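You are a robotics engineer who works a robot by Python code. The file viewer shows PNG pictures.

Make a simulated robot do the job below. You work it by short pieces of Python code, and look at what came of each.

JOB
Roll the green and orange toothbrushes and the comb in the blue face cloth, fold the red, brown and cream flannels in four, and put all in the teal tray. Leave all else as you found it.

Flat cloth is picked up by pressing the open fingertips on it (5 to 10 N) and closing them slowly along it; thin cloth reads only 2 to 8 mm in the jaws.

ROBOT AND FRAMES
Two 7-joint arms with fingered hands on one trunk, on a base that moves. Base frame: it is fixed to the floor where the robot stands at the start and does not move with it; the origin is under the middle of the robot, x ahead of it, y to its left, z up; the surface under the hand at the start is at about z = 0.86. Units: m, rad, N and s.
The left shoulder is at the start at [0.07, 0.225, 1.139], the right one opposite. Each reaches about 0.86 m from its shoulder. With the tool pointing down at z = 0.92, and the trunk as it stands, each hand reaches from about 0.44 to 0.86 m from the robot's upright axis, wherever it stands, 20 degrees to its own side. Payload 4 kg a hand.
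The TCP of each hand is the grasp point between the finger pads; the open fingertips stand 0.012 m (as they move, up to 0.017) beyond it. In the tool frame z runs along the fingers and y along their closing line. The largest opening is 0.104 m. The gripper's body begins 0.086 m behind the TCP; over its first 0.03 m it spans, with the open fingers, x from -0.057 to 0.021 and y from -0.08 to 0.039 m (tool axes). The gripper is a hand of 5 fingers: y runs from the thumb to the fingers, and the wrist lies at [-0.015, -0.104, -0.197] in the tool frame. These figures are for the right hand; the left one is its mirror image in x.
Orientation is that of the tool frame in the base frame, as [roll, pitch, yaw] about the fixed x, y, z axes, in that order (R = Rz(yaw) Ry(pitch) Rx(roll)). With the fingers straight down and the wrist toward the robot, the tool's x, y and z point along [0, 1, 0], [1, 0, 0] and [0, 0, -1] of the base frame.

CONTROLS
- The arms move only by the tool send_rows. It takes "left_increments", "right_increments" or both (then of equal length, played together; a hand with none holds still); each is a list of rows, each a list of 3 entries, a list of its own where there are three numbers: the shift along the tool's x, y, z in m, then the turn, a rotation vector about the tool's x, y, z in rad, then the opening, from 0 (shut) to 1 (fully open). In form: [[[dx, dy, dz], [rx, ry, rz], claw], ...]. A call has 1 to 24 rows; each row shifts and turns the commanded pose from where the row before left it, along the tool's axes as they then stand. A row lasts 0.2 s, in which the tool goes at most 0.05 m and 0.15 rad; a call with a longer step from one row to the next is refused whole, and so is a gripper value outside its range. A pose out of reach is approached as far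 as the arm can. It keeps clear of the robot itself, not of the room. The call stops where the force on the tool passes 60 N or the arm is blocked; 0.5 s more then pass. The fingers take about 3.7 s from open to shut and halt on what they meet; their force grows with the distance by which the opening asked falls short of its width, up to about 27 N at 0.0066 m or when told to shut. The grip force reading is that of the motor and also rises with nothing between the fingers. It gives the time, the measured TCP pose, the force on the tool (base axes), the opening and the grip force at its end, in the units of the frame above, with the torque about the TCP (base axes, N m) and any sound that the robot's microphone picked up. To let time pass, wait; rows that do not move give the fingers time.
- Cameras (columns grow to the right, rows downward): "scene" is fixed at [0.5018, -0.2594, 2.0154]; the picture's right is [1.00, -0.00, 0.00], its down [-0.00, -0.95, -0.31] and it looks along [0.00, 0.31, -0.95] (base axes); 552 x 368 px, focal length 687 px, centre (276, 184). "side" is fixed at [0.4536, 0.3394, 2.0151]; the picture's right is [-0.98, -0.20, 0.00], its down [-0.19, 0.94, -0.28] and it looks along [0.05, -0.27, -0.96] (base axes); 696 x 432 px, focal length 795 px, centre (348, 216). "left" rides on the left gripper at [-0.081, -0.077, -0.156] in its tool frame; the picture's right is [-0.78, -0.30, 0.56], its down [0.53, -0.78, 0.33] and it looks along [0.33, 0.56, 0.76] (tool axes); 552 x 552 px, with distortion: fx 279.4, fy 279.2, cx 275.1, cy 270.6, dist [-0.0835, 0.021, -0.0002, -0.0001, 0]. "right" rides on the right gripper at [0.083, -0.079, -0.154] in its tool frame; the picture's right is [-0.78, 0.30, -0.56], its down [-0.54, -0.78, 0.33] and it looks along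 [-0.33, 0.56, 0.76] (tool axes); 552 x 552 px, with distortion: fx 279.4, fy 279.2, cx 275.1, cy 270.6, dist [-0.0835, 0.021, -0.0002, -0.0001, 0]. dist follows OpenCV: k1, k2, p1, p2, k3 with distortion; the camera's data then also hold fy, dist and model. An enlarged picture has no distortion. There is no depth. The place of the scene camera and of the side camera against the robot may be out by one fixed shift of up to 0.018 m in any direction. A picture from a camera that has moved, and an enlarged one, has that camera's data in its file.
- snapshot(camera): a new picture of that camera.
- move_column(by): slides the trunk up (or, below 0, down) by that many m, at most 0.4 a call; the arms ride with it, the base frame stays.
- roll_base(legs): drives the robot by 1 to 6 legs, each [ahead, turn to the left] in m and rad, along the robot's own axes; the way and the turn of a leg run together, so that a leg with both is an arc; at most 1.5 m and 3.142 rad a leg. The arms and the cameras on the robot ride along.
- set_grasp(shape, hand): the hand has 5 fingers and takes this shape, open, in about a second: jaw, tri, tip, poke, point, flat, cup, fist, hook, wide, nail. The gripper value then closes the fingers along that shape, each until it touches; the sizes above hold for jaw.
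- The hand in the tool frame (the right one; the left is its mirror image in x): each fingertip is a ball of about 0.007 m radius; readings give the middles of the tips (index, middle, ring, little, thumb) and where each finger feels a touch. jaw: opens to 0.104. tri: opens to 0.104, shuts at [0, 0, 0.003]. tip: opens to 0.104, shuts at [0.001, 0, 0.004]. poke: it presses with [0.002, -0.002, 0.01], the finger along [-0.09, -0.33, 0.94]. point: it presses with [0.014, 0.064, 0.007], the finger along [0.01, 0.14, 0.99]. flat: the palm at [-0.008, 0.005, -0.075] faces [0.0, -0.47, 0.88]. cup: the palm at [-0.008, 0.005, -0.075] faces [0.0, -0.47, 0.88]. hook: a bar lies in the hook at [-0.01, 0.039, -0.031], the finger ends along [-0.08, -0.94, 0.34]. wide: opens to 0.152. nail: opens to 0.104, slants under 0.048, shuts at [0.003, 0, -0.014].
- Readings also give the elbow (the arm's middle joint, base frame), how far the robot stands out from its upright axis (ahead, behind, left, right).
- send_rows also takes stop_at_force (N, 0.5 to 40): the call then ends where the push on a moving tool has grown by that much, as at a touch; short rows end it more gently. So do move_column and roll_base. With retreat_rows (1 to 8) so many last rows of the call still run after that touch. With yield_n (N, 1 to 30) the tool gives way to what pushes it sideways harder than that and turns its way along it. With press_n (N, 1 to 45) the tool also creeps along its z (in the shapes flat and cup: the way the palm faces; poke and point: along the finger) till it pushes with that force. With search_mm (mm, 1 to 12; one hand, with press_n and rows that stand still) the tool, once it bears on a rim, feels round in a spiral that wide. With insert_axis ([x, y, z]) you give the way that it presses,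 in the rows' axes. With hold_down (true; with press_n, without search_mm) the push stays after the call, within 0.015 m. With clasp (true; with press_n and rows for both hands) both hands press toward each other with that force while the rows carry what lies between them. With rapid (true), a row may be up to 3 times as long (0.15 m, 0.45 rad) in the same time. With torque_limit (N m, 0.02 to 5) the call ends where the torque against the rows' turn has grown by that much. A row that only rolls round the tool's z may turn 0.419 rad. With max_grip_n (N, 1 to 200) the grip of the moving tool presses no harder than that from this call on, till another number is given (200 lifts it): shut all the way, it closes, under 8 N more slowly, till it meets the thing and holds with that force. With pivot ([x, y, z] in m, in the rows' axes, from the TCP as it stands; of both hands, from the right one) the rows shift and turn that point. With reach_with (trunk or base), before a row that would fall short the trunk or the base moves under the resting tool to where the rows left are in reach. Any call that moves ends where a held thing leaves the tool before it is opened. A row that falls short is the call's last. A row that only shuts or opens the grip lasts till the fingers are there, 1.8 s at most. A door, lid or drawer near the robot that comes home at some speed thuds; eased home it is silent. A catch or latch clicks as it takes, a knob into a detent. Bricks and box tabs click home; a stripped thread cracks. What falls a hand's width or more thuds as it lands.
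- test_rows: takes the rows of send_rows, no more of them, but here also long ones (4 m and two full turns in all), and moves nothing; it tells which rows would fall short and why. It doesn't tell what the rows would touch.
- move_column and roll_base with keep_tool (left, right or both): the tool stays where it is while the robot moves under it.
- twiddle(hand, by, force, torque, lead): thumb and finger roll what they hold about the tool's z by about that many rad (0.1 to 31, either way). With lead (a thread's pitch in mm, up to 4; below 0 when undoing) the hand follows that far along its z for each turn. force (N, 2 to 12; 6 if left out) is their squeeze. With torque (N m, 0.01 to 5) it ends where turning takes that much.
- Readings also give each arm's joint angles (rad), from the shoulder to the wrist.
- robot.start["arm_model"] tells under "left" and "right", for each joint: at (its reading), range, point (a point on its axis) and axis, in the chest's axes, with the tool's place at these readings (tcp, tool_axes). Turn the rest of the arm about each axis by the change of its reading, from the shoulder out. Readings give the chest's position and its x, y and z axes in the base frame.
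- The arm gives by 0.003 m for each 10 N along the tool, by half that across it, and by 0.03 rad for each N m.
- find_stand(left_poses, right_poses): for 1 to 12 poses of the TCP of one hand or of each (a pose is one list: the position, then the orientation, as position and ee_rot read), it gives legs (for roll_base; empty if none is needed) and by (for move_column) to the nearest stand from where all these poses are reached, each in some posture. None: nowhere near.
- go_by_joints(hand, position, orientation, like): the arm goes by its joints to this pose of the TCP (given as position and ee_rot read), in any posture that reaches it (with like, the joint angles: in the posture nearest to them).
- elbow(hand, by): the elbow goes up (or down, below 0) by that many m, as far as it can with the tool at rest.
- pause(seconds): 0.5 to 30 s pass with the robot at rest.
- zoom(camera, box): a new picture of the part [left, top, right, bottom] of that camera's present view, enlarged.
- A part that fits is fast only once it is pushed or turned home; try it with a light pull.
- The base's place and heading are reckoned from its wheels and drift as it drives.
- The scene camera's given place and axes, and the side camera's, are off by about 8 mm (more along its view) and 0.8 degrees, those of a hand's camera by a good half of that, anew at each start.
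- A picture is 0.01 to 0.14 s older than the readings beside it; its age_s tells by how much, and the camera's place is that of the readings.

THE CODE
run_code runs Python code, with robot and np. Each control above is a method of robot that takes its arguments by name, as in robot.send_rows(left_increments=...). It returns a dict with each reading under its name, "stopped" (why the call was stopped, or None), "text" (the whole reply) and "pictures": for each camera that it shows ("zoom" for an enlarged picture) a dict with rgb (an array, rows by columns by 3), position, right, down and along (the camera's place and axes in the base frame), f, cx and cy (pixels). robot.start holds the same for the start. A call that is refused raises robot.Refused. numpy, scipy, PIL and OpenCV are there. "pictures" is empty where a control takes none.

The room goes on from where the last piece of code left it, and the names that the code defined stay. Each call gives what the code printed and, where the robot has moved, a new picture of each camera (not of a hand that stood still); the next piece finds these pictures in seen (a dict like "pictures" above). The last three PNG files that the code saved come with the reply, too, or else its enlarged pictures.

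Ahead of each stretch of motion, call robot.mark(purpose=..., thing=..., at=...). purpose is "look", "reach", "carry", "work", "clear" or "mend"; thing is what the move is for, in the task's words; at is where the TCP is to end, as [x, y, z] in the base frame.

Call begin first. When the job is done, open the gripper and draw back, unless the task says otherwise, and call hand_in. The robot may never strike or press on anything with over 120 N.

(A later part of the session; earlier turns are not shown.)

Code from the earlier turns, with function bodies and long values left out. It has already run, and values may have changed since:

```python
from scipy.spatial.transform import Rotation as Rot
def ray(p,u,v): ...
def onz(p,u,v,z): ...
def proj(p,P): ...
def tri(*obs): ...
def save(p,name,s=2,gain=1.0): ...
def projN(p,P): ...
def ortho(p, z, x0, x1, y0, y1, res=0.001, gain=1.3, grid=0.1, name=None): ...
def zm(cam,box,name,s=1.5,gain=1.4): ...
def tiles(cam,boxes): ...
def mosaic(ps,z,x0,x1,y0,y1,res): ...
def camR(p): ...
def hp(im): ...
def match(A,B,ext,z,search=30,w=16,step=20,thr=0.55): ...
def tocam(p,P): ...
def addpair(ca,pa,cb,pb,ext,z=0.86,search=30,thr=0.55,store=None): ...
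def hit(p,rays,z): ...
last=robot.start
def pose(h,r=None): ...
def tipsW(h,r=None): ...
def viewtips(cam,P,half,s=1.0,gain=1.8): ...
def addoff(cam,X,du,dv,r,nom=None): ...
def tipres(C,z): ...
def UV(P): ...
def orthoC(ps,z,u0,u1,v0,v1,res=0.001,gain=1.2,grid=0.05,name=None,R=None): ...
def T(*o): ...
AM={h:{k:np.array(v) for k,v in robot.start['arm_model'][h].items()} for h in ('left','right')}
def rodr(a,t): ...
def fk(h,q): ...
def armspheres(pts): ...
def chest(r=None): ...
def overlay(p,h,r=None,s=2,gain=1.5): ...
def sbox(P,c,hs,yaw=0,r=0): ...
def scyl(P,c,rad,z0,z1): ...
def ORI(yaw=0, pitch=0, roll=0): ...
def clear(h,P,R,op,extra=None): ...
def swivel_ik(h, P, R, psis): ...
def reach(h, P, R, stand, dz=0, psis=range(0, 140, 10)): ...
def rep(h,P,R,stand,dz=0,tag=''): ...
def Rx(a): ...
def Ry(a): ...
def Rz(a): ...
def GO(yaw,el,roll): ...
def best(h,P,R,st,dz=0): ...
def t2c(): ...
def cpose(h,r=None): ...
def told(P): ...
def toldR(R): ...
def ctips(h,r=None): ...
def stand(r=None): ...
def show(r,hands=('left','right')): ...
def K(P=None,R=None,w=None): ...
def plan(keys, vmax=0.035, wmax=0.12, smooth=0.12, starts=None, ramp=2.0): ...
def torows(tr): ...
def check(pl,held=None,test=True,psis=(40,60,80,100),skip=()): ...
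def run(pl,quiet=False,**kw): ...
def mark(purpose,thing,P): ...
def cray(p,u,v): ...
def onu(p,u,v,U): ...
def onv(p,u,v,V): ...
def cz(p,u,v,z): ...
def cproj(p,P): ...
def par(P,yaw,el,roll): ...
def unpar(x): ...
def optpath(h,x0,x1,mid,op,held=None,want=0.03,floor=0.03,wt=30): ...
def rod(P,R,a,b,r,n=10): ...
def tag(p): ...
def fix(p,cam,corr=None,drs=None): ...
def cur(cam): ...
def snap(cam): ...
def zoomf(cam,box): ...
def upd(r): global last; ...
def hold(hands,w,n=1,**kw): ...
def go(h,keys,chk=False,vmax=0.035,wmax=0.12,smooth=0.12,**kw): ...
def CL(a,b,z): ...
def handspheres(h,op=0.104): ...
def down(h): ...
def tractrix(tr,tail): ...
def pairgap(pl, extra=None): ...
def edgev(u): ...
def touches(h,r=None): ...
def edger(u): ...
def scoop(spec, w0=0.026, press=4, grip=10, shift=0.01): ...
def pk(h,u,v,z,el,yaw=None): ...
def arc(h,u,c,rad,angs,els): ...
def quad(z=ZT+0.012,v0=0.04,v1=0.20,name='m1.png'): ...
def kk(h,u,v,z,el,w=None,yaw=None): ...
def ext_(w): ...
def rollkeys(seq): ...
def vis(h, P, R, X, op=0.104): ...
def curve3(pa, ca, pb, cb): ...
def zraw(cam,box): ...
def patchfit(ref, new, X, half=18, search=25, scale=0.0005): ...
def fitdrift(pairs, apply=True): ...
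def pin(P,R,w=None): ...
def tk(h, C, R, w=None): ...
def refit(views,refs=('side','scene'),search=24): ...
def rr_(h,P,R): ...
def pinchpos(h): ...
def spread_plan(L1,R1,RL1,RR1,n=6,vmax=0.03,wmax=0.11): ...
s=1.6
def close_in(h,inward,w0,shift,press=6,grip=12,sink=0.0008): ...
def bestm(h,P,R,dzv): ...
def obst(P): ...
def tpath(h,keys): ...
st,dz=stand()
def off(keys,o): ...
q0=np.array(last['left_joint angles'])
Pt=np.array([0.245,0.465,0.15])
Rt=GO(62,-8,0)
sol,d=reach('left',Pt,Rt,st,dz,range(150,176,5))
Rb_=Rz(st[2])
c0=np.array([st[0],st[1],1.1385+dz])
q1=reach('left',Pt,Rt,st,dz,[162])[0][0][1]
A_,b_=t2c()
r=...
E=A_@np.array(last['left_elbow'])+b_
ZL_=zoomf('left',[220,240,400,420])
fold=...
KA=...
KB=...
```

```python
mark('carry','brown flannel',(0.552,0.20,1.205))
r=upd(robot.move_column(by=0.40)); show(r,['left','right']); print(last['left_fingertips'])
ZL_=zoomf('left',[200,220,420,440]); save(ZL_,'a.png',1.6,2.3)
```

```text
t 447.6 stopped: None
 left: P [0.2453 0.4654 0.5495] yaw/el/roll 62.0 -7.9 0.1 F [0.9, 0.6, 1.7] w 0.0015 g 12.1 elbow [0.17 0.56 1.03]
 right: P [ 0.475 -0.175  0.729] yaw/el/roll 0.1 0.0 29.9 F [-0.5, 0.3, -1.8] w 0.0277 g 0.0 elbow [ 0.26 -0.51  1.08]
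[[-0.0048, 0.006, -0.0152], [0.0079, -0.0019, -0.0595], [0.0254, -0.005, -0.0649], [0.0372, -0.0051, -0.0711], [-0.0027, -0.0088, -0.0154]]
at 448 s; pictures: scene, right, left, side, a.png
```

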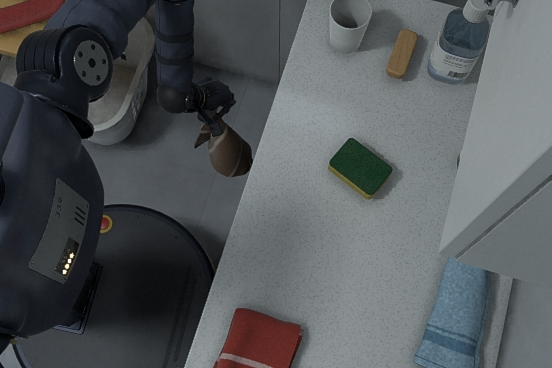

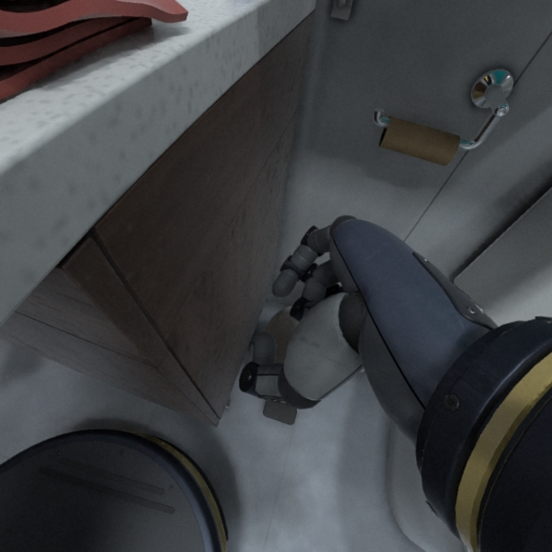

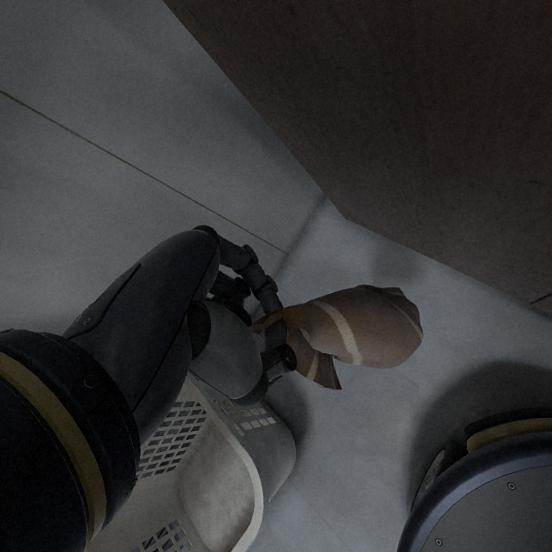

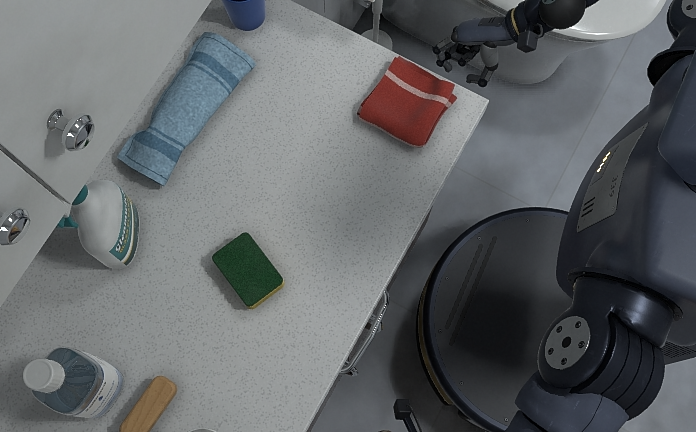

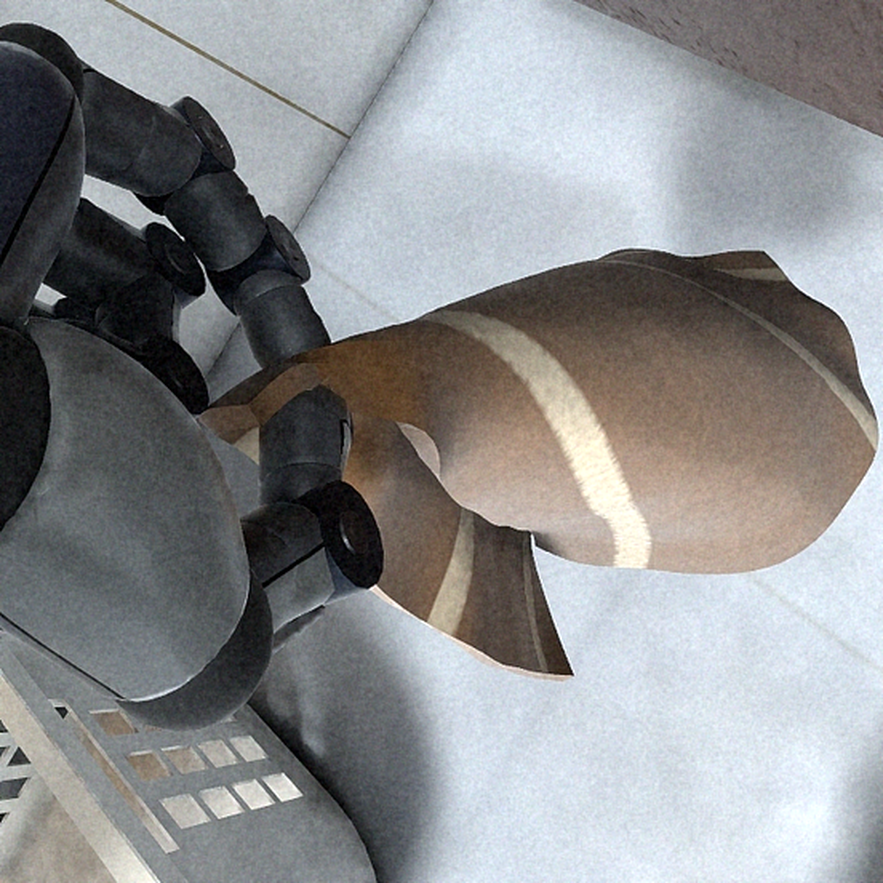

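```python
r=upd(robot.move_column(by=0.27)); show(r,['left','right']); st,dz=stand(); print(dz,last['left_fingertips'])
KA=[K((0.27,0.465,0.98),GO(47,-12,0)),K((0.295,0.48,1.17),GO(30,-20,-5)),K((0.35,0.46,1.235),GO(18,-20,-8)),K((0.44,0.39,1.24),GO(8,-20,-10)),K((0.52,0.29,1.225),GO(0,-15,-10)),K((0.552,0.20,1.21),GO(0,-10,-10))]
print(tpath('left',KA+fold))
pl=plan({'left':KA},vmax=0.035,wmax=0.12,ramp=3); check(pl,psis=(80,100,120,140))
ZL_=zoomf('left',[200,220,460,480]); save(ZL_,'a.png',1.6,1.9)
```

```text
t 452.4 stopped: None
 left: P [0.2449 0.4653 0.8193] yaw/el/roll 62.0 -7.9 0.1 F [-2.4, 2.0, 0.2] w 0.0015 g 12.1 elbow [0.17 0.56 1.3 ]
 right: P [ 0.4751 -0.1748  0.9994] yaw/el/roll 0.1 0.0 29.9 F [0.1, -1.8, -1.4] w 0.0277 g 0.0 elbow [ 0.26 -0.51  1.35]
0.26060000000000016 [[-0.0048, 0.006, -0.0152], [0.0079, -0.0019, -0.0595], [0.0254, -0.005, -0.0649], [0.0372, -0.0051, -0.0711], [-0.0027, -0.0088, -0.0154]]
(24, 'every row is in reach')
left 26 rows; hand {} low -0.0353 arm {} joint margin 0.06
  test: every row is in reach
left fingertips at the last pose, as now bent (base frame): [[0.596, 0.019, 1.226], [0.601, 0.039, 1.268], [0.604, 0.057, 1.271], [0.609, 0.069, 1.275], [0.582, 0.025, 1.228]]
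at 453 s; pictures: scene, right, left, side, a.png
```

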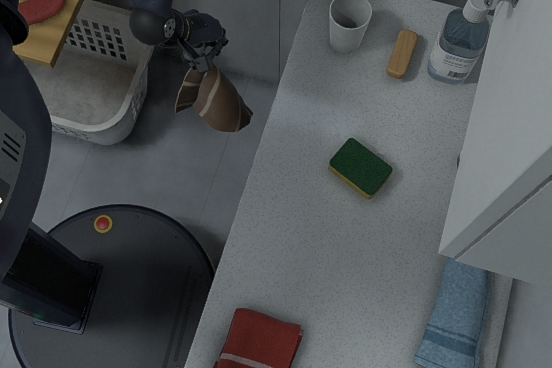

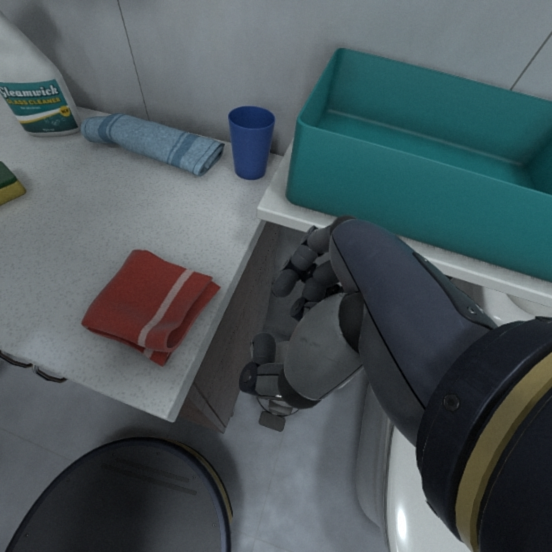

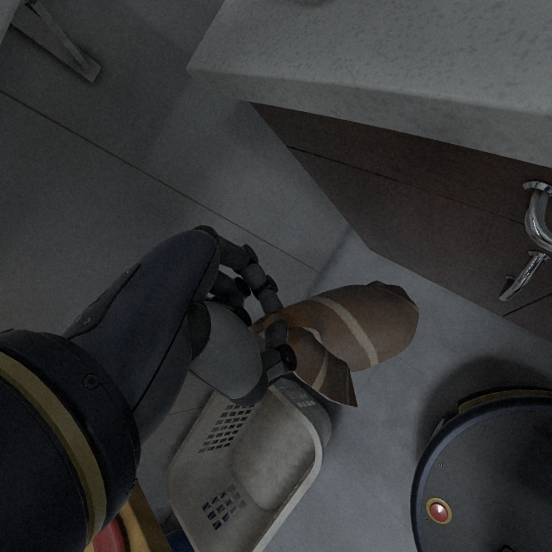

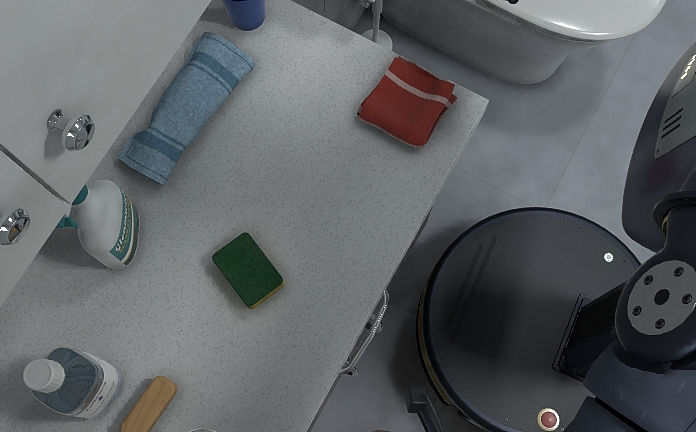

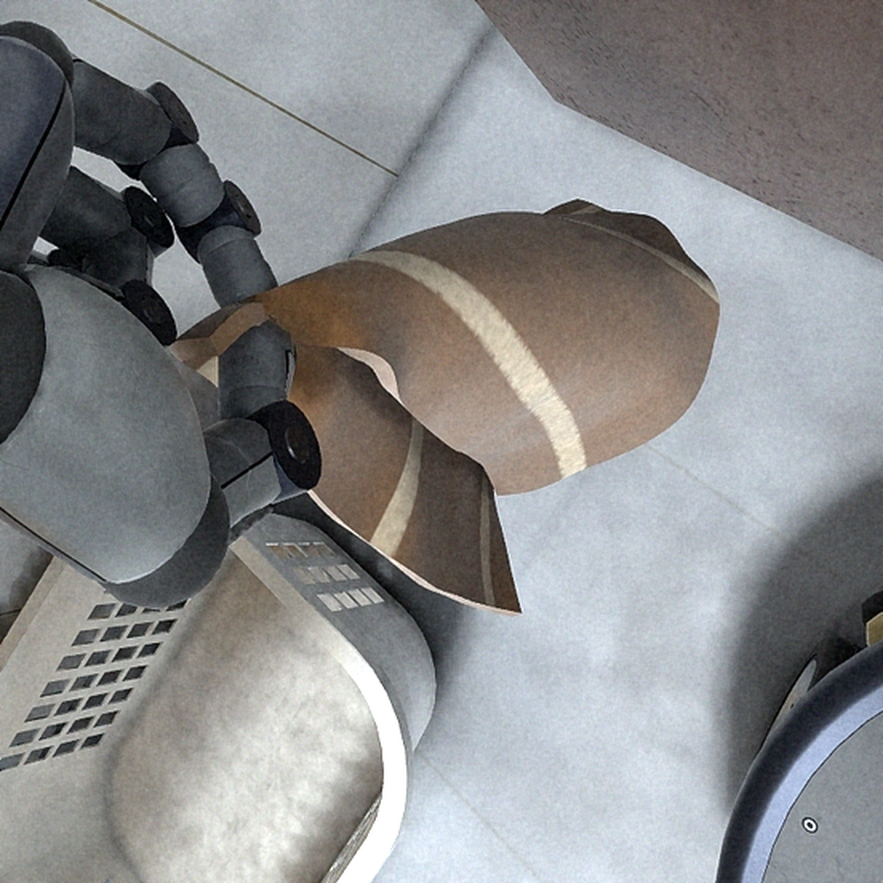

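```python
KA[-2]=K((0.52,0.29,1.225),GO(10,-17,-8)); KA[-1]=K((0.548,0.20,1.21),GO(12,-12,-6)); KA[-3]=K((0.44,0.39,1.24),GO(12,-20,-10))
print(tpath('left',KA+fold))
pl=plan({'left':KA},vmax=0.039,wmax=0.12,ramp=3); check(pl,psis=(80,100,120,140),test=False)
r=run(pl); print(last['left_joint angles'],last['left_fingertips'])
HL=zoomf('left',[200,180,480,460]); save(HL,'a.png',1.6,1.6)
HR=zoomf('right',[0,0,300,300]); save(HR,'b.png',1.6,1.6)
HS=zoomf('scene',[200,100,420,280]); save(HS,'c.png',1.6,1.4)
```

```text
(24, 'left hand would fall short: row 17, 18, 19, 20, 21, 22, 23, 24 (row 17: joint 1 at its end (1 is at the shoulder); short by 0.009 m and 0.017 rad; another posture of the arm reaches the last pose; with reach_with the robot looks for a place from which the rows')
left 24 rows; hand {} low -0.0353 arm {} joint margin 0.05
t 458.0 stopped: None
 left: P [0.5483 0.2012 1.2113] yaw/el/roll 12.0 -11.8 -6.3 F [-0.1, 0.5, 0.6] w 0.0015 g 11.8 elbow [0.34 0.45 1.57]
[-0.829, 2.496, 0.766, 2.154, 1.422, -0.89, 1.639] [[-0.0048, 0.006, -0.0152], [0.0079, -0.0019, -0.0595], [0.0254, -0.005, -0.0649], [0.0372, -0.0051, -0.0711], [-0.0027, -0.0088, -0.0154]]
at 461 s; pictures: scene, left, side, a.png, b.png, c.png
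```

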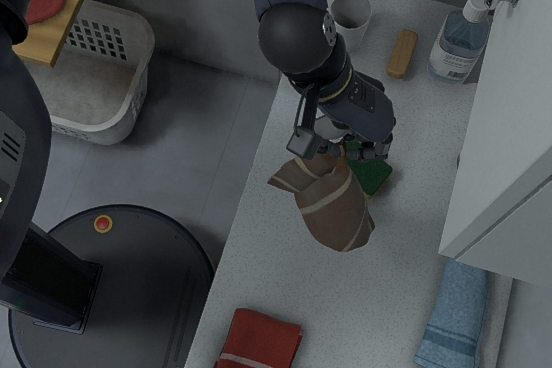

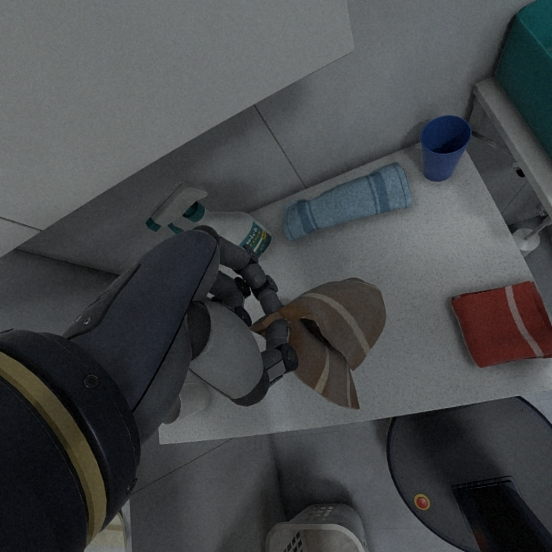

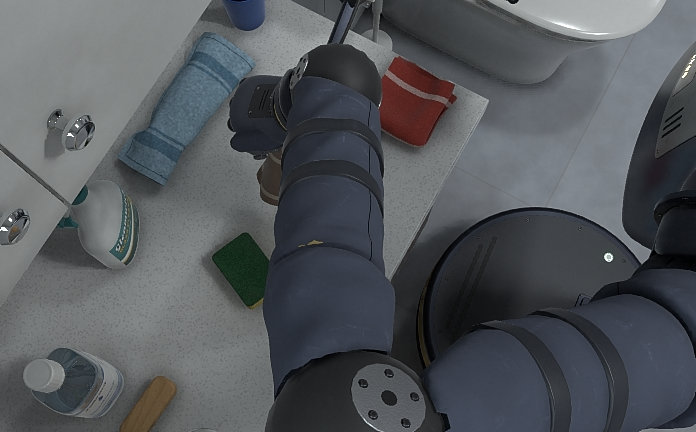

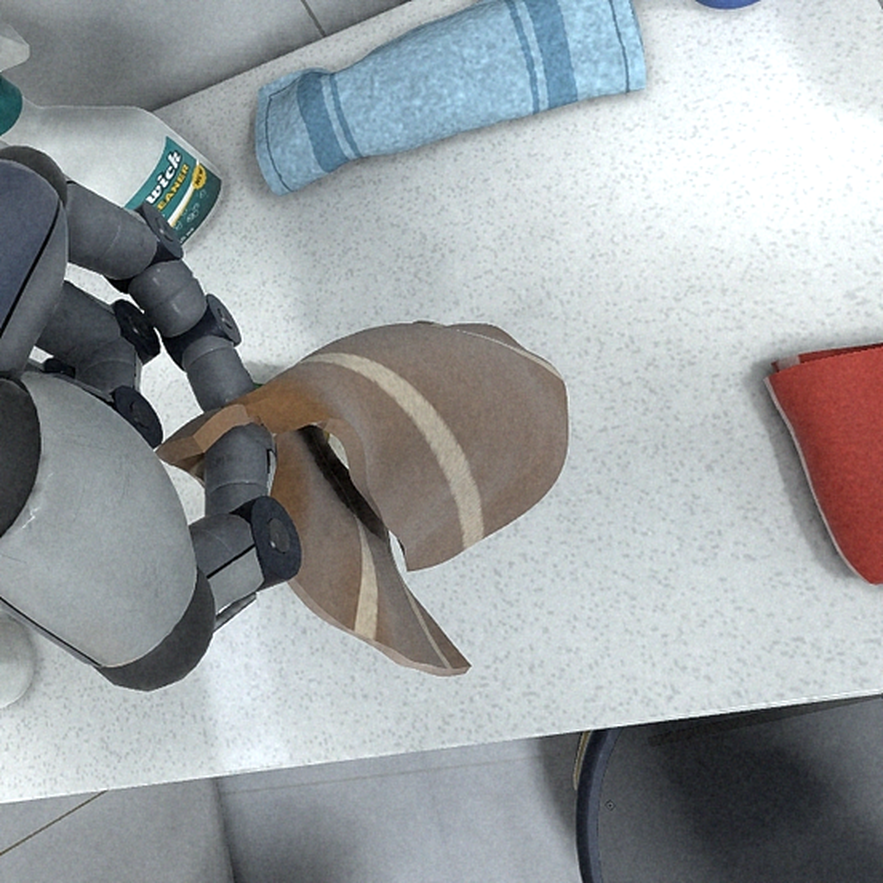

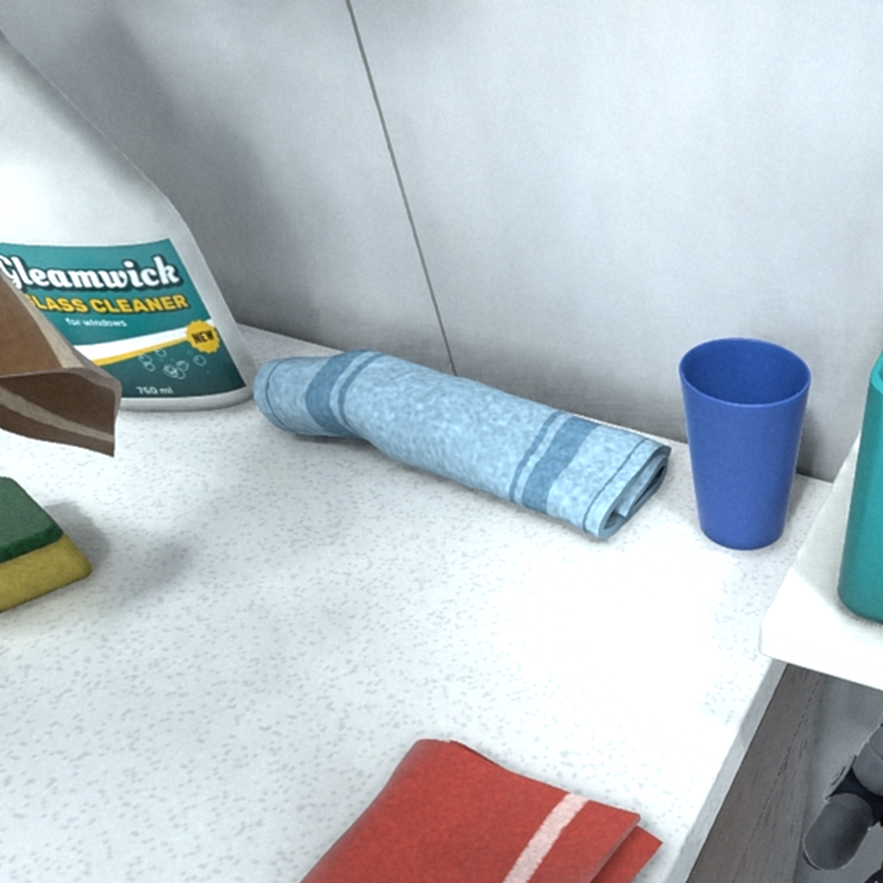

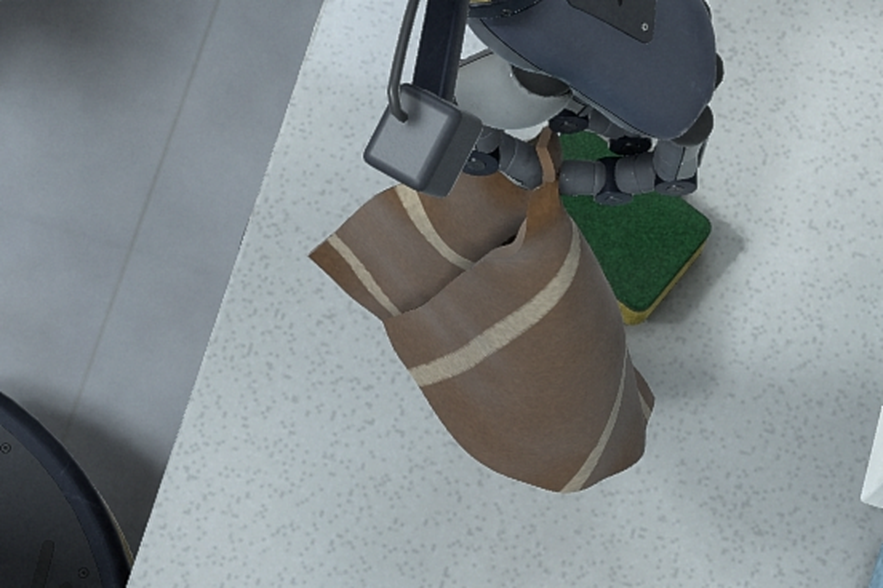

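```python
HL=zoomf('left',[250,260,420,430]); HS=zoomf('scene',[250,140,400,260])
save(HL,'a.png',1.6,1.6); save(HS,'b.png',1.6,1.5)
HR=zoomf('right',[0,0,200,200]); save(HR,'c.png',1.4,1.6)
```

```text
at 463 s; pictures: a.png, b.png, c.png
```

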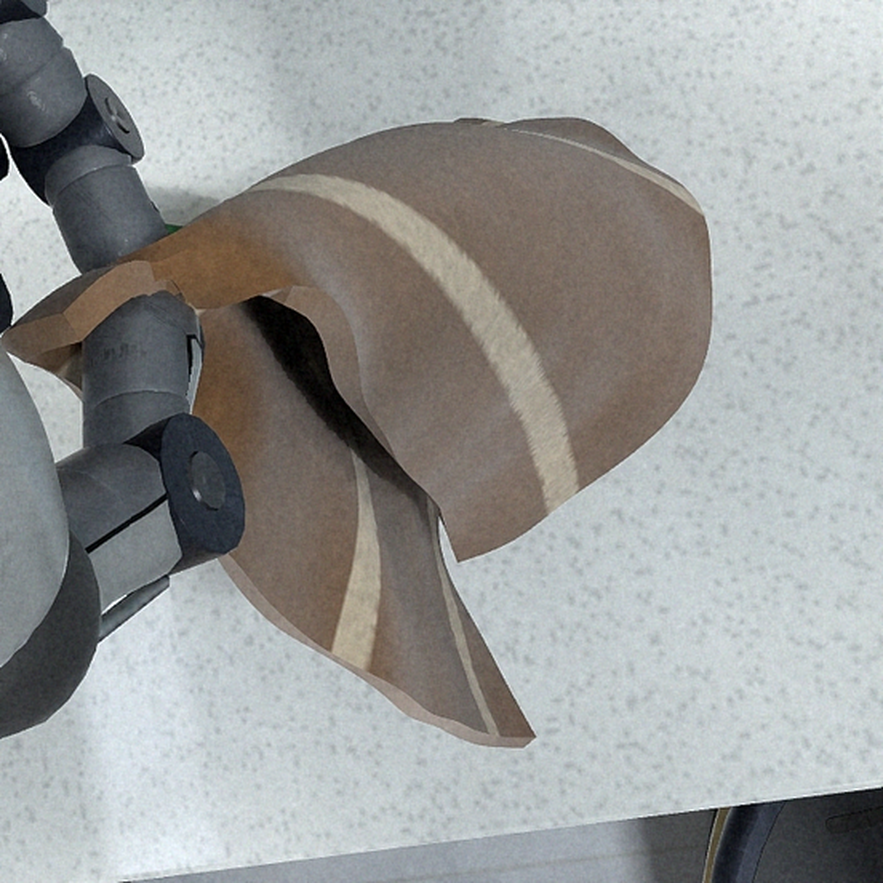

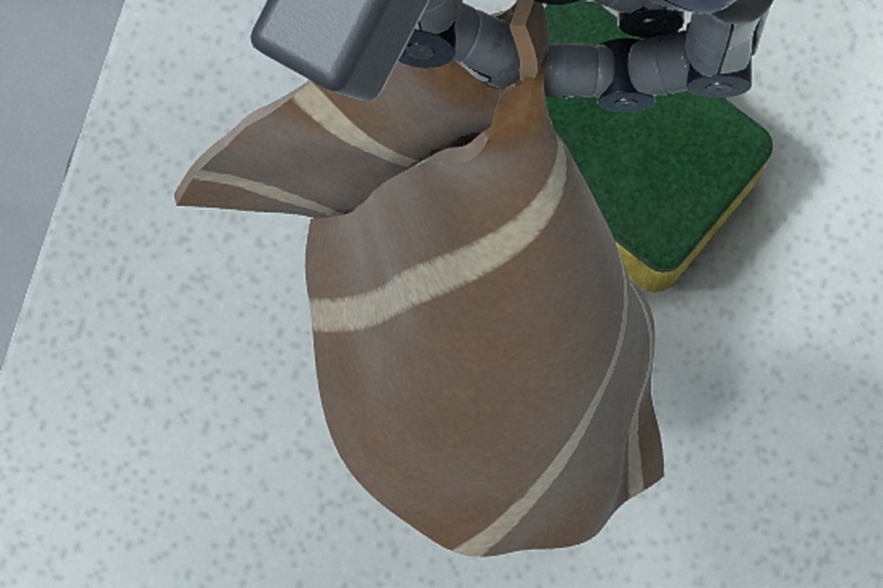

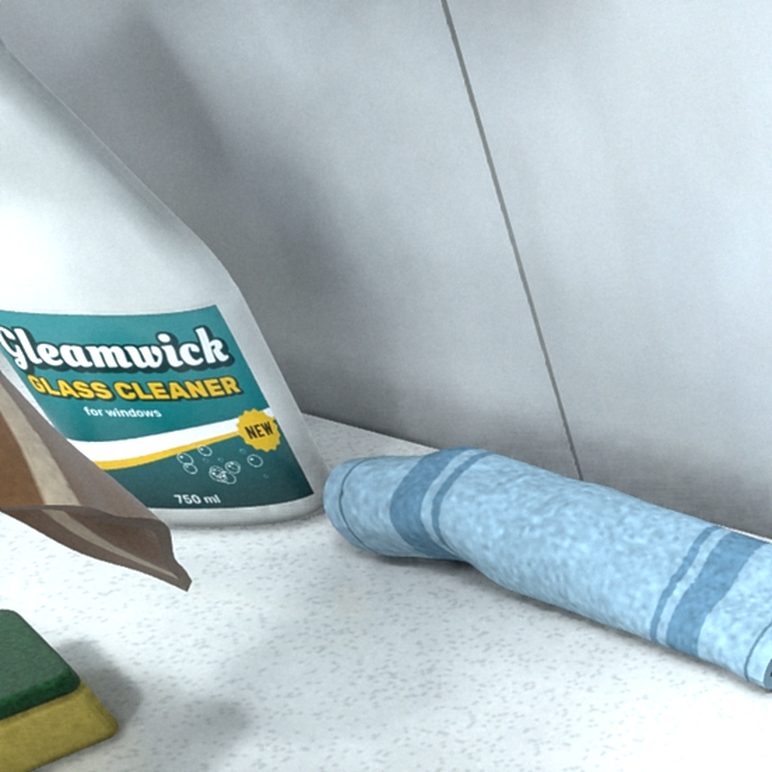

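```python
print('B',T((HL,457/s,560/s),(HS,311/s,218/s)))
print('B stripe',T((HL,563/s,502/s),(HS,313/s,316/s)))
print('mid stripe E2',T((HL,704/s,214/s),(HS,470/s,553/s)))
print('D',T((HL,534/s,738/s),(HS,176/s,204/s)))
print('D stripe',T((HL,493/s,736/s),(HS,198/s,174/s)))
print('E4 mid',T((HL,350/s,658/s),(HS,303/s,92/s)))
print('C',T((HR,188/1.4,590/1.4),(HS,663/s,477/s)))
print('E1 kink',T((HL,305/s,290/s),(HS,487/s,145/s)))
print(ctips('left')[[0,4]])
```

```text
B (array([0.5006, 0.2017, 1.0527]), [0.0005, 0.0005])
B stripe (array([0.5086, 0.1759, 1.042 ]), [0.001, 0.001])
mid stripe E2 (array([0.5708, 0.1259, 1.0133]), [0.0032, 0.0032])
D (array([0.4609, 0.1952, 1.0504]), [0.0006, 0.0006])
D stripe (array([0.4662, 0.1995, 1.0714]), [0.0009, 0.0009])
E4 mid (array([0.4954, 0.2001, 1.1611]), [0.0005, 0.0005])
C (array([0.6267, 0.1854, 0.9464]), [0.0008, 0.0008])
E1 kink (array([0.5469, 0.1794, 1.2155]), [0.0008, 0.0008])
[[0.5579 0.2    1.2254]
 [0.5432 0.1991 1.2284]]
at 463 s; pictures: none, as the robot has not moved
```

```python
q0=np.array(last['left_joint angles']); Rb_=Rz(st[2]); c0=np.array([st[0],st[1],1.1385+dz])
def normal_sols(P,R,psis):
    out=[]
    for x in reach('left',np.array(P),R,st,dz,psis)[0]:
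        q=x[1].copy()
        if q[0]<0.2:
            q=q.copy(); q[0]+=np.pi; q[1]=np.pi-q[1]; q[2]=(q[2]+2*np.pi)%(2*np.pi)-np.pi
        rg=AM['left']['range']; out.append((x[0],q,float(np.minimum(q-rg[:,0],rg[:,1]-q).min()),x[4]))
    return out
for P,R in [((0.55,0.20,1.21),GO(85,-20,0)),((0.43,0.27,1.09),GO(85,-25,0)),((0.43,0.27,1.09),GO(70,-25,0)),((0.43,0.27,1.09),GO(60,-25,-15)),((0.545,0.27,0.97),GO(75,-20,0)),((0.44,0.27,0.88),GO(80,-18,0))]:
    print(P)
    for x in normal_sols(P,R,range(40,150,20)): print('  ',x[0],x[1].round(2),round(x[2],2),x[3].round(2))
q1=[x for x in normal_sols((0.55,0.20,1.21),GO(85,-20,0),[100])][0][1]
for t in np.linspace(0,1,9):
    p,R,pts,_=fk('left',q0+(q1-q0)*t); print((Rb_@p+c0).round(3),(Rb_@R[:,2]).round(2),(Rb_@pts[3]+c0).round(2))
```

```text
(0.55, 0.2, 1.21)
   40 [ 0.94  0.31 -0.66  1.92  0.77 -2.55  2.29] -0.54 [0.4  0.36 1.23]
   60 [ 1.16  0.5  -0.96  1.92  1.16 -2.31  2.54] -0.3 [0.41 0.42 1.29]
   80 [ 1.46  0.62 -1.34  1.92  1.4  -2.02  2.64] -0.02 [0.41 0.45 1.37]
   100 [ 1.8   0.62 -1.75  1.92  1.6  -1.73  2.67] 0.28 [0.4  0.45 1.46]
   120 [ 2.11  0.52 -2.13  1.92  1.79 -1.44  2.63] 0.37 [0.39 0.42 1.54]
   140 [ 2.34  0.34 -2.44  1.92  2.   -1.16  2.53] 0.12 [0.37 0.37 1.61]
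(0.43, 0.27, 1.09)
   40 [ 0.3   0.6  -0.41  2.35  0.65 -2.33  2.16] -0.32 [0.23 0.44 1.14]
   60 [ 0.53  0.86 -0.72  2.35  0.94 -2.1   2.45] -0.09 [0.25 0.5  1.21]
   80 [ 0.98  1.04 -1.25  2.35  1.12 -1.81  2.63] 0.17 [0.27 0.54 1.3 ]
   100 [ 1.6   1.03 -1.94  2.35  1.25 -1.51  2.76] 0.17 [0.3  0.54 1.4 ]
   120 [ 2.02  0.84 -2.45  2.35  1.34 -1.19  2.85] 0.12 [0.33 0.51 1.49]
   140 [ 2.24  0.58 -2.75  2.35  1.42 -0.86  2.92] -0.18 [0.36 0.44 1.56]
(0.43, 0.27, 1.09)
   40 [ 0.29  0.61 -0.39  2.35  0.61 -2.28  1.87] -0.27 [0.22 0.44 1.14]
   60 [ 0.51  0.87 -0.7   2.35  0.89 -2.05  2.16] -0.05 [0.24 0.5  1.21]
   80 [ 0.96  1.06 -1.23  2.35  1.07 -1.78  2.35] 0.16 [0.27 0.54 1.3 ]
   100 [ 1.6   1.05 -1.95  2.35  1.2  -1.48  2.49] 0.16 [0.3  0.54 1.4 ]
   120 [ 2.03  0.86 -2.46  2.35  1.28 -1.17  2.6 ] 0.1 [0.33 0.51 1.49]
   140 [ 2.24  0.59 -2.76  2.35  1.34 -0.85  2.7 ] -0.2 [0.36 0.45 1.56]
(0.43, 0.27, 1.09)
   40 [ 3.19  2.5   2.93  2.48  0.54 -2.01  1.74] -0.36 [0.16 0.45 1.13]
   60 [ 3.34  2.2   2.68  2.48  0.72 -1.81  2.03] -0.37 [0.18 0.52 1.21]
   80 [ 0.64  1.19 -0.99  2.48  0.84 -1.57  2.27] 0.03 [0.21 0.56 1.29]
   100 [ 1.55  1.22 -1.99  2.48  0.9  -1.31  2.49] 0.03 [0.25 0.56 1.39]
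   120 [ 2.09  1.   -2.61  2.48  0.9  -1.05  2.72] -0.05 [0.29 0.54 1.48]
   140 [ 2.27  0.7  -2.89  2.48  0.82 -0.79  2.99] -0.33 [0.33 0.48 1.55]
(0.545, 0.27, 0.97)
   40 [ 0.4   0.47 -0.61  1.78  0.32 -1.9   1.8 ] 0.1 [0.26 0.4  1.13]
   60 [ 0.62  0.66 -0.96  1.78  0.6  -1.78  2.06] 0.23 [0.29 0.45 1.18]
   80 [ 0.94  0.76 -1.4   1.78  0.84 -1.59  2.27] 0.41 [0.33 0.48 1.25]
   100 [ 1.3   0.74 -1.87  1.78  1.03 -1.37  2.43] 0.57 [0.37 0.48 1.32]
   120 [ 1.59  0.61 -2.29  1.78  1.2  -1.12  2.56] 0.28 [0.4  0.45 1.39]
   140 [ 1.78  0.41 -2.61  1.78  1.36 -0.85  2.65] -0.05 [0.43 0.4  1.45]
(0.44, 0.27, 0.88)
   40 [ 3.2   2.61  2.5   1.89  0.15 -1.74  1.99] -0.23 [0.16 0.41 1.11]
   60 [ 0.3   0.72 -1.    1.89  0.38 -1.66  2.27] 0.35 [0.21 0.46 1.15]
   80 [ 0.66  0.81 -1.47  1.89  0.58 -1.53  2.53] 0.48 [0.27 0.49 1.21]
   100 [ 1.05  0.77 -1.96  1.89  0.74 -1.35  2.76] 0.25 [0.34 0.48 1.27]
   120 [ 1.34  0.61 -2.37  1.89  0.87 -1.14  2.97] 0.03 [0.39 0.45 1.32]
   140 [ 1.52  0.39 -2.67  1.89  0.95 -0.91 -3.11] -0.11 [0.44 0.39 1.37]
[0.548 0.201 1.21 ] [-0.18 -0.15 -0.97] [0.34 0.45 1.57]
[0.562 0.353 1.258] [ 0.01 -0.21 -0.98] [0.24 0.51 1.58]
[0.531 0.452 1.265] [ 0.17 -0.33 -0.93] [0.16 0.55 1.54]
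[0.505 0.478 1.232] [ 0.29 -0.48 -0.83] [0.12 0.57 1.47]
[0.507 0.439 1.19 ] [ 0.31 -0.63 -0.71] [0.14 0.58 1.4 ]
[0.526 0.358 1.168] [ 0.23 -0.74 -0.63] [0.19 0.57 1.34]
[0.54  0.27  1.171] [ 0.08 -0.76 -0.64] [0.27 0.55 1.34]
[0.543 0.211 1.185] [-0.04 -0.64 -0.77] [0.35 0.51 1.38]
[0.55 0.2  1.21] [-0.03 -0.34 -0.94] [0.4  0.45 1.46]
at 463 s; pictures: none, as the robot has not moved
```

```python
def jpath(qa,qb,n=21):
    Ps=[];Zs=[]
    for t in np.linspace(0,1,n):
        p,R,pts,_=fk('left',qa+(qb-qa)*t); Ps.append(Rb_@p+c0); Zs.append(Rb_@R[:,2])
    Ps=np.array(Ps); a,b=Ps[0],Ps[-1]; t=np.clip((Ps-a)@(b-a)/max(1e-6,(b-a)@(b-a)),0,1); dev=np.linalg.norm(Ps-a-t[:,None]*(b-a),axis=1).max()
    return Ps,dev,np.degrees(np.arccos(-np.array(Zs)[:,2])).max()
res=[]
for P in [(0.42,0.42,1.25),(0.45,0.38,1.25),(0.40,0.38,1.25),(0.45,0.33,1.25),(0.48,0.30,1.25),(0.44,0.30,1.24),(0.40,0.34,1.22)]:
    for R_ in [(40,-20,-15),(60,-20,0),(50,-25,-20),(75,-20,0),(30,-20,-20),(60,-30,-10)]:
        for x in normal_sols(P,GO(*R_),range(60,131,10)):
            if x[2]<0.1 or x[1][0]>2.2: continue
            Ps,dev,tilt=jpath(q0,x[1]); cup=np.hypot(Ps[:,0]-0.49,Ps[:,1]-0.565).min()
            res.append((round(dev,3),round(cup,3),round(Ps[:,2].min(),3),round(tilt),round(np.linalg.norm(np.diff(Ps,axis=0),axis=1).sum(),2),P,R_,x[0],x[1].round(2).tolist(),round(x[2],2)))
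res=[x for x in res if x[0]<0.19 and x[2]>1.19]; res.sort(key=lambda x:-x[1])
for x in res[:12]: print(x)
```

```text
(np.float64(0.036), np.float64(0.197), np.float64(1.21), 28, np.float64(0.25), (0.4, 0.38, 1.25), (30, -20, -20), 130, [0.32, 2.34, -0.53, 2.41, 1.98, -0.58, 1.02], 0.1)
(np.float64(0.051), np.float64(0.19), np.float64(1.21), 31, np.float64(0.27), (0.4, 0.38, 1.25), (60, -30, -10), 120, [0.25, 2.17, -0.28, 2.37, 1.86, -1.04, 1.67], 0.14)
(np.float64(0.053), np.float64(0.184), np.float64(1.21), 28, np.float64(0.27), (0.4, 0.38, 1.25), (30, -20, -20), 120, [0.45, 2.2, -0.56, 2.41, 1.86, -0.73, 1.11], 0.1)
(np.float64(0.063), np.float64(0.18), np.float64(1.21), 31, np.float64(0.29), (0.4, 0.38, 1.25), (60, -30, -10), 110, [0.33, 2.02, -0.28, 2.37, 1.79, -1.2, 1.72], 0.14)
(np.float64(0.047), np.float64(0.179), np.float64(1.21), 32, np.float64(0.25), (0.45, 0.38, 1.25), (50, -25, -20), 110, [0.24, 1.98, -0.24, 2.32, 1.68, -1.01, 1.66], 0.2)
(np.float64(0.047), np.float64(0.177), np.float64(1.21), 28, np.float64(0.25), (0.45, 0.38, 1.25), (30, -20, -20), 110, [0.28, 1.98, -0.29, 2.28, 1.74, -0.91, 1.23], 0.23)
(np.float64(0.053), np.float64(0.174), np.float64(1.21), 25, np.float64(0.26), (0.45, 0.38, 1.25), (40, -20, -15), 100, [0.22, 1.83, -0.11, 2.32, 1.57, -1.2, 1.49], 0.2)
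(np.float64(0.07), np.float64(0.168), np.float64(1.21), 28, np.float64(0.3), (0.4, 0.38, 1.25), (30, -20, -20), 110, [0.61, 2.07, -0.62, 2.41, 1.77, -0.9, 1.17], 0.1)
(np.float64(0.08), np.float64(0.168), np.float64(1.21), 28, np.float64(0.32), (0.45, 0.33, 1.25), (30, -20, -20), 70, [0.41, 1.34, -0.08, 2.38, 1.43, -1.6, 1.44], 0.13)
(np.float64(0.076), np.float64(0.167), np.float64(1.21), 31, np.float64(0.31), (0.4, 0.38, 1.25), (60, -30, -10), 100, [0.46, 1.87, -0.33, 2.37, 1.72, -1.36, 1.75], 0.14)
(np.float64(0.057), np.float64(0.166), np.float64(1.21), 32, np.float64(0.27), (0.45, 0.38, 1.25), (50, -25, -20), 100, [0.36, 1.83, -0.27, 2.32, 1.61, -1.18, 1.67], 0.2)
(np.float64(0.059), np.float64(0.162), np.float64(1.21), 28, np.float64(0.28), (0.45, 0.38, 1.25), (30, -20, -20), 100, [0.42, 1.83, -0.35, 2.28, 1.66, -1.08, 1.25], 0.23)
at 463 s; pictures: none, as the robot has not moved
```

```python
PC=(0.545,0.20,1.21); RCt=GO(82,-18,0)
qF=normal_sols(PC,RCt,[102])[0][1]; print(qF.round(2))
res=[]
for P in [(0.42,0.42,1.25),(0.45,0.38,1.25),(0.40,0.38,1.25),(0.45,0.33,1.25),(0.48,0.30,1.25),(0.44,0.30,1.24),(0.40,0.34,1.22),(0.48,0.36,1.26),(0.44,0.36,1.28)]:
    for R_ in [(40,-20,-15),(60,-20,0),(50,-25,-20),(45,-20,0),(30,-20,-20),(60,-30,-10),(45,-30,-10)]:
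        for x in normal_sols(P,GO(*R_),range(60,121,5)):
            if x[2]<0.08: continue
            A1,d1,t1=jpath(q0,x[1],11); A2,d2,t2=jpath(x[1],qF,11); Ps=np.vstack([A1,A2]); cup=np.hypot(Ps[:,0]-0.49,Ps[:,1]-0.565).min()
            res.append((round(max(d1,d2),3),round(cup,3),round(Ps[:,2].min(),3),round(Ps[:,0].max(),3),round(max(t1,t2)),round(np.linalg.norm(np.diff(Ps,axis=0),axis=1).sum(),2),P,R_,x[0],x[1].round(2).tolist(),round(x[2],2)))
res=[x for x in res if x[0]<0.17 and x[2]>1.185 and x[4]<42]; res.sort(key=lambda x:-x[1])
for x in res[:10]: print(*x)
```

```text
[ 1.83  0.61 -1.79  1.95  1.59 -1.73  2.64]
0.097 0.146 1.209 0.552 38 0.57 (0.45, 0.33, 1.25) (40, -20, -15) 65 [0.63, 1.22, -0.25, 2.4, 1.35, -1.83, 1.63] 0.11
0.098 0.146 1.209 0.551 38 0.56 (0.45, 0.33, 1.25) (40, -20, -15) 70 [0.71, 1.3, -0.37, 2.4, 1.38, -1.75, 1.64] 0.11
0.078 0.146 1.21 0.553 41 0.59 (0.44, 0.36, 1.28) (40, -20, -15) 60 [0.53, 1.24, -0.01, 2.35, 1.44, -1.91, 1.53] 0.09
0.099 0.144 1.21 0.552 38 0.58 (0.45, 0.33, 1.25) (40, -20, -15) 60 [0.59, 1.15, -0.18, 2.4, 1.32, -1.91, 1.61] 0.09
0.103 0.142 1.208 0.552 41 0.55 (0.45, 0.33, 1.25) (50, -25, -20) 80 [0.93, 1.47, -0.66, 2.41, 1.47, -1.55, 1.87] 0.11
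0.093 0.14 1.209 0.549 36 0.62 (0.4, 0.38, 1.25) (45, -20, 0) 75 [0.68, 1.43, -0.32, 2.42, 1.46, -1.9, 1.55] 0.1
0.103 0.14 1.209 0.552 37 0.56 (0.45, 0.33, 1.25) (40, -20, -15) 75 [0.86, 1.37, -0.55, 2.4, 1.41, -1.67, 1.66] 0.11
0.128 0.139 1.209 0.555 39 0.57 (0.48, 0.3, 1.25) (30, -20, -20) 65 [0.76, 1.17, -0.42, 2.33, 1.34, -1.71, 1.52] 0.18
0.129 0.138 1.21 0.555 38 0.58 (0.48, 0.3, 1.25) (30, -20, -20) 60 [0.7, 1.1, -0.32, 2.33, 1.31, -1.79, 1.5] 0.18
0.131 0.137 1.209 0.555 38 0.56 (0.48, 0.3, 1.25) (30, -20, -20) 70 [0.87, 1.24, -0.56, 2.33, 1.37, -1.63, 1.54] 0.18
at 463 s; pictures: none, as the robot has not moved
```

```python
def gbj(h,P,R,q):
    A_,b_=t2c()
    r=upd(robot.go_by_joints(hand=h,position=told(P),orientation=Rot.from_matrix(A_.T@R).as_euler('xyz').tolist(),like=[float(x) for x in q])); show(r,[h]); print(last[h+'_joint angles']); return r
PM=(0.45,0.33,1.25); RM=GO(40,-20,-15); qM=normal_sols(PM,RM,[70])[0][1]
mark('mend','brown flannel',PC)
r=gbj('left',PM,RM,qM)
if not r['stopped'] and np.abs(np.array(last['left_joint angles'])-qM).max()<0.4:
    r=gbj('left',PC,RCt,qF)
print(last['left_fingertips'])
HL=zoomf('left',[220,230,480,490]); HS=zoomf('scene',[230,120,430,290])
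save(HL,'a.png',1.6,1.6); save(HS,'b.png',1.6,1.5)
```

```text
t 466.3 stopped: None
 left: P [0.4505 0.3297 1.25  ] yaw/el/roll 40.3 -19.8 -14.9 F [-1.2, 1.0, 0.9] w 0.0008 g 12.0 elbow [0.19 0.57 1.34]
[0.707, 1.295, -0.365, 2.402, 1.37, -1.754, 1.648]
t 469.4 stopped: None
 left: P [0.5453 0.2003 1.2093] yaw/el/roll 82.0 -18.1 -0.1 F [-1.3, -0.2, 0.4] w 0.0004 g 12.2 elbow [0.4  0.45 1.46]
[1.803, 0.616, -1.754, 1.95, 1.571, -1.749, 2.646]
[[-0.006, 0.0046, -0.0143], [0.0079, -0.0019, -0.0595], [0.0254, -0.005, -0.0649], [0.0372, -0.0051, -0.0711], [-0.002, -0.0076, -0.0148]]
at 471 s; pictures: scene, left, side, a.png, b.png
```

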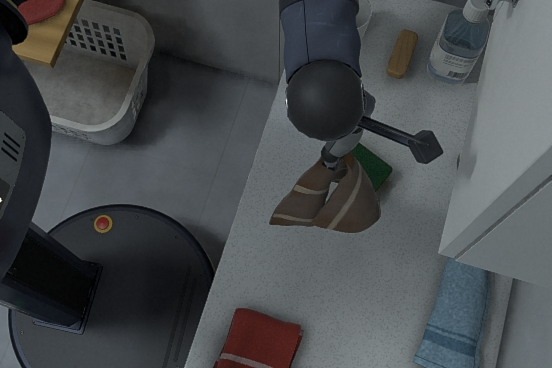

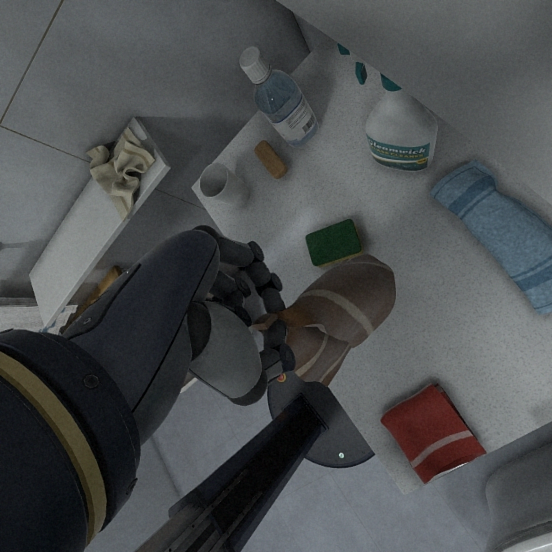

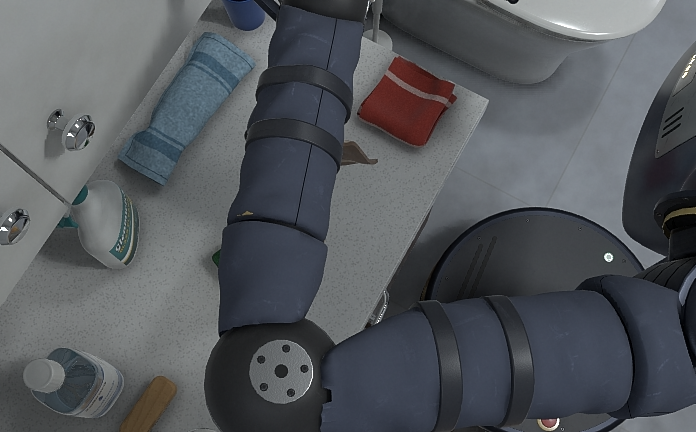

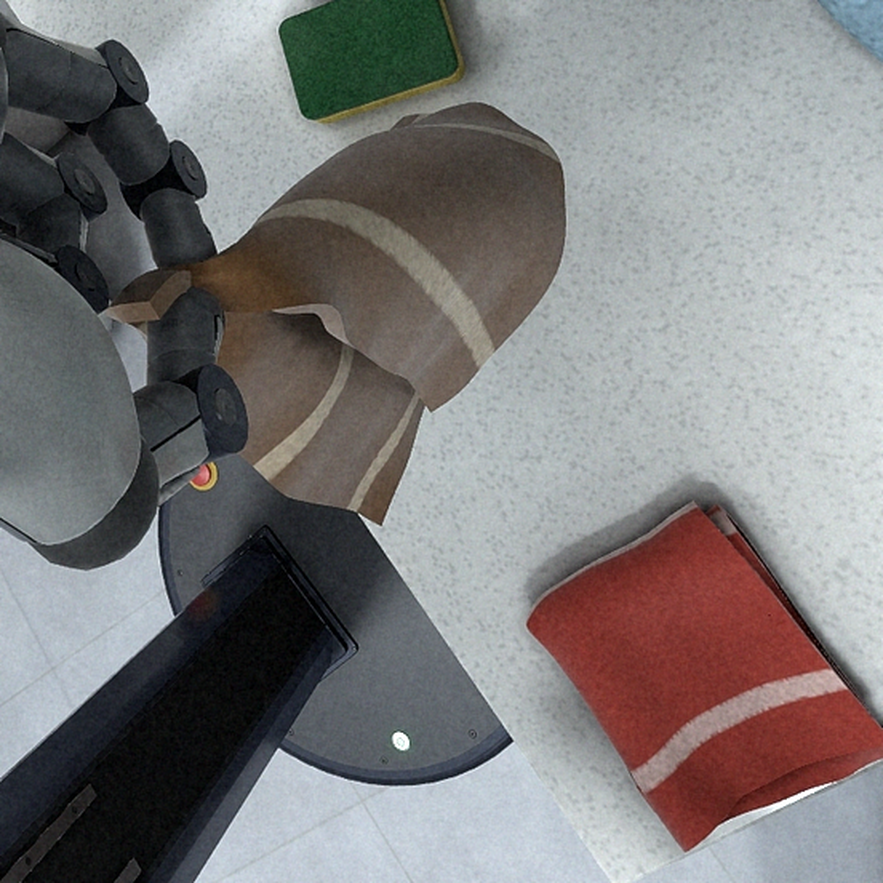

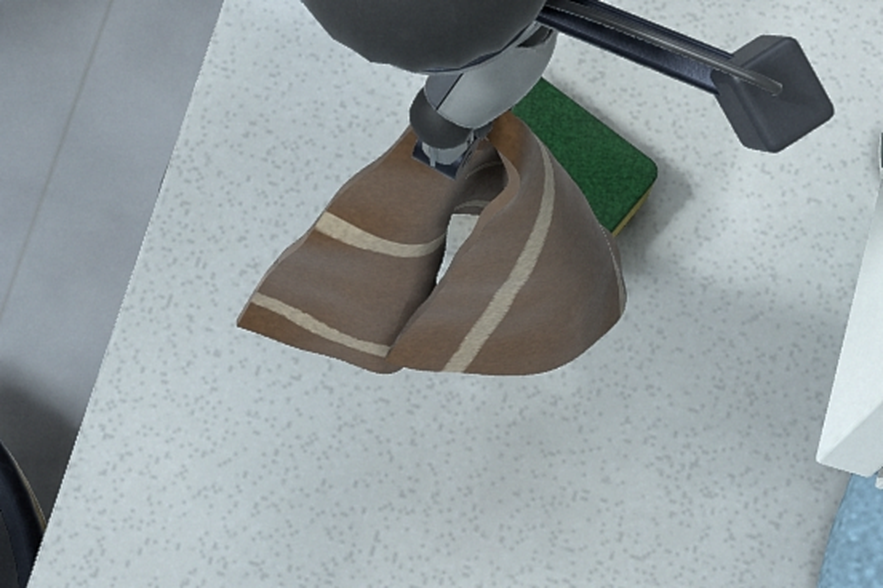

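```python
HL=zoomf('left',[260,280,420,440]); HS=zoomf('scene',[240,150,390,270]); HD=zoomf('side',[310,110,430,200])
save(HL,'a.png',1.6,1.6); save(HS,'b.png',1.6,1.5); save(HD,'c.png',1.3,1.3)
```

```text
at 474 s; pictures: a.png, b.png, c.png
```

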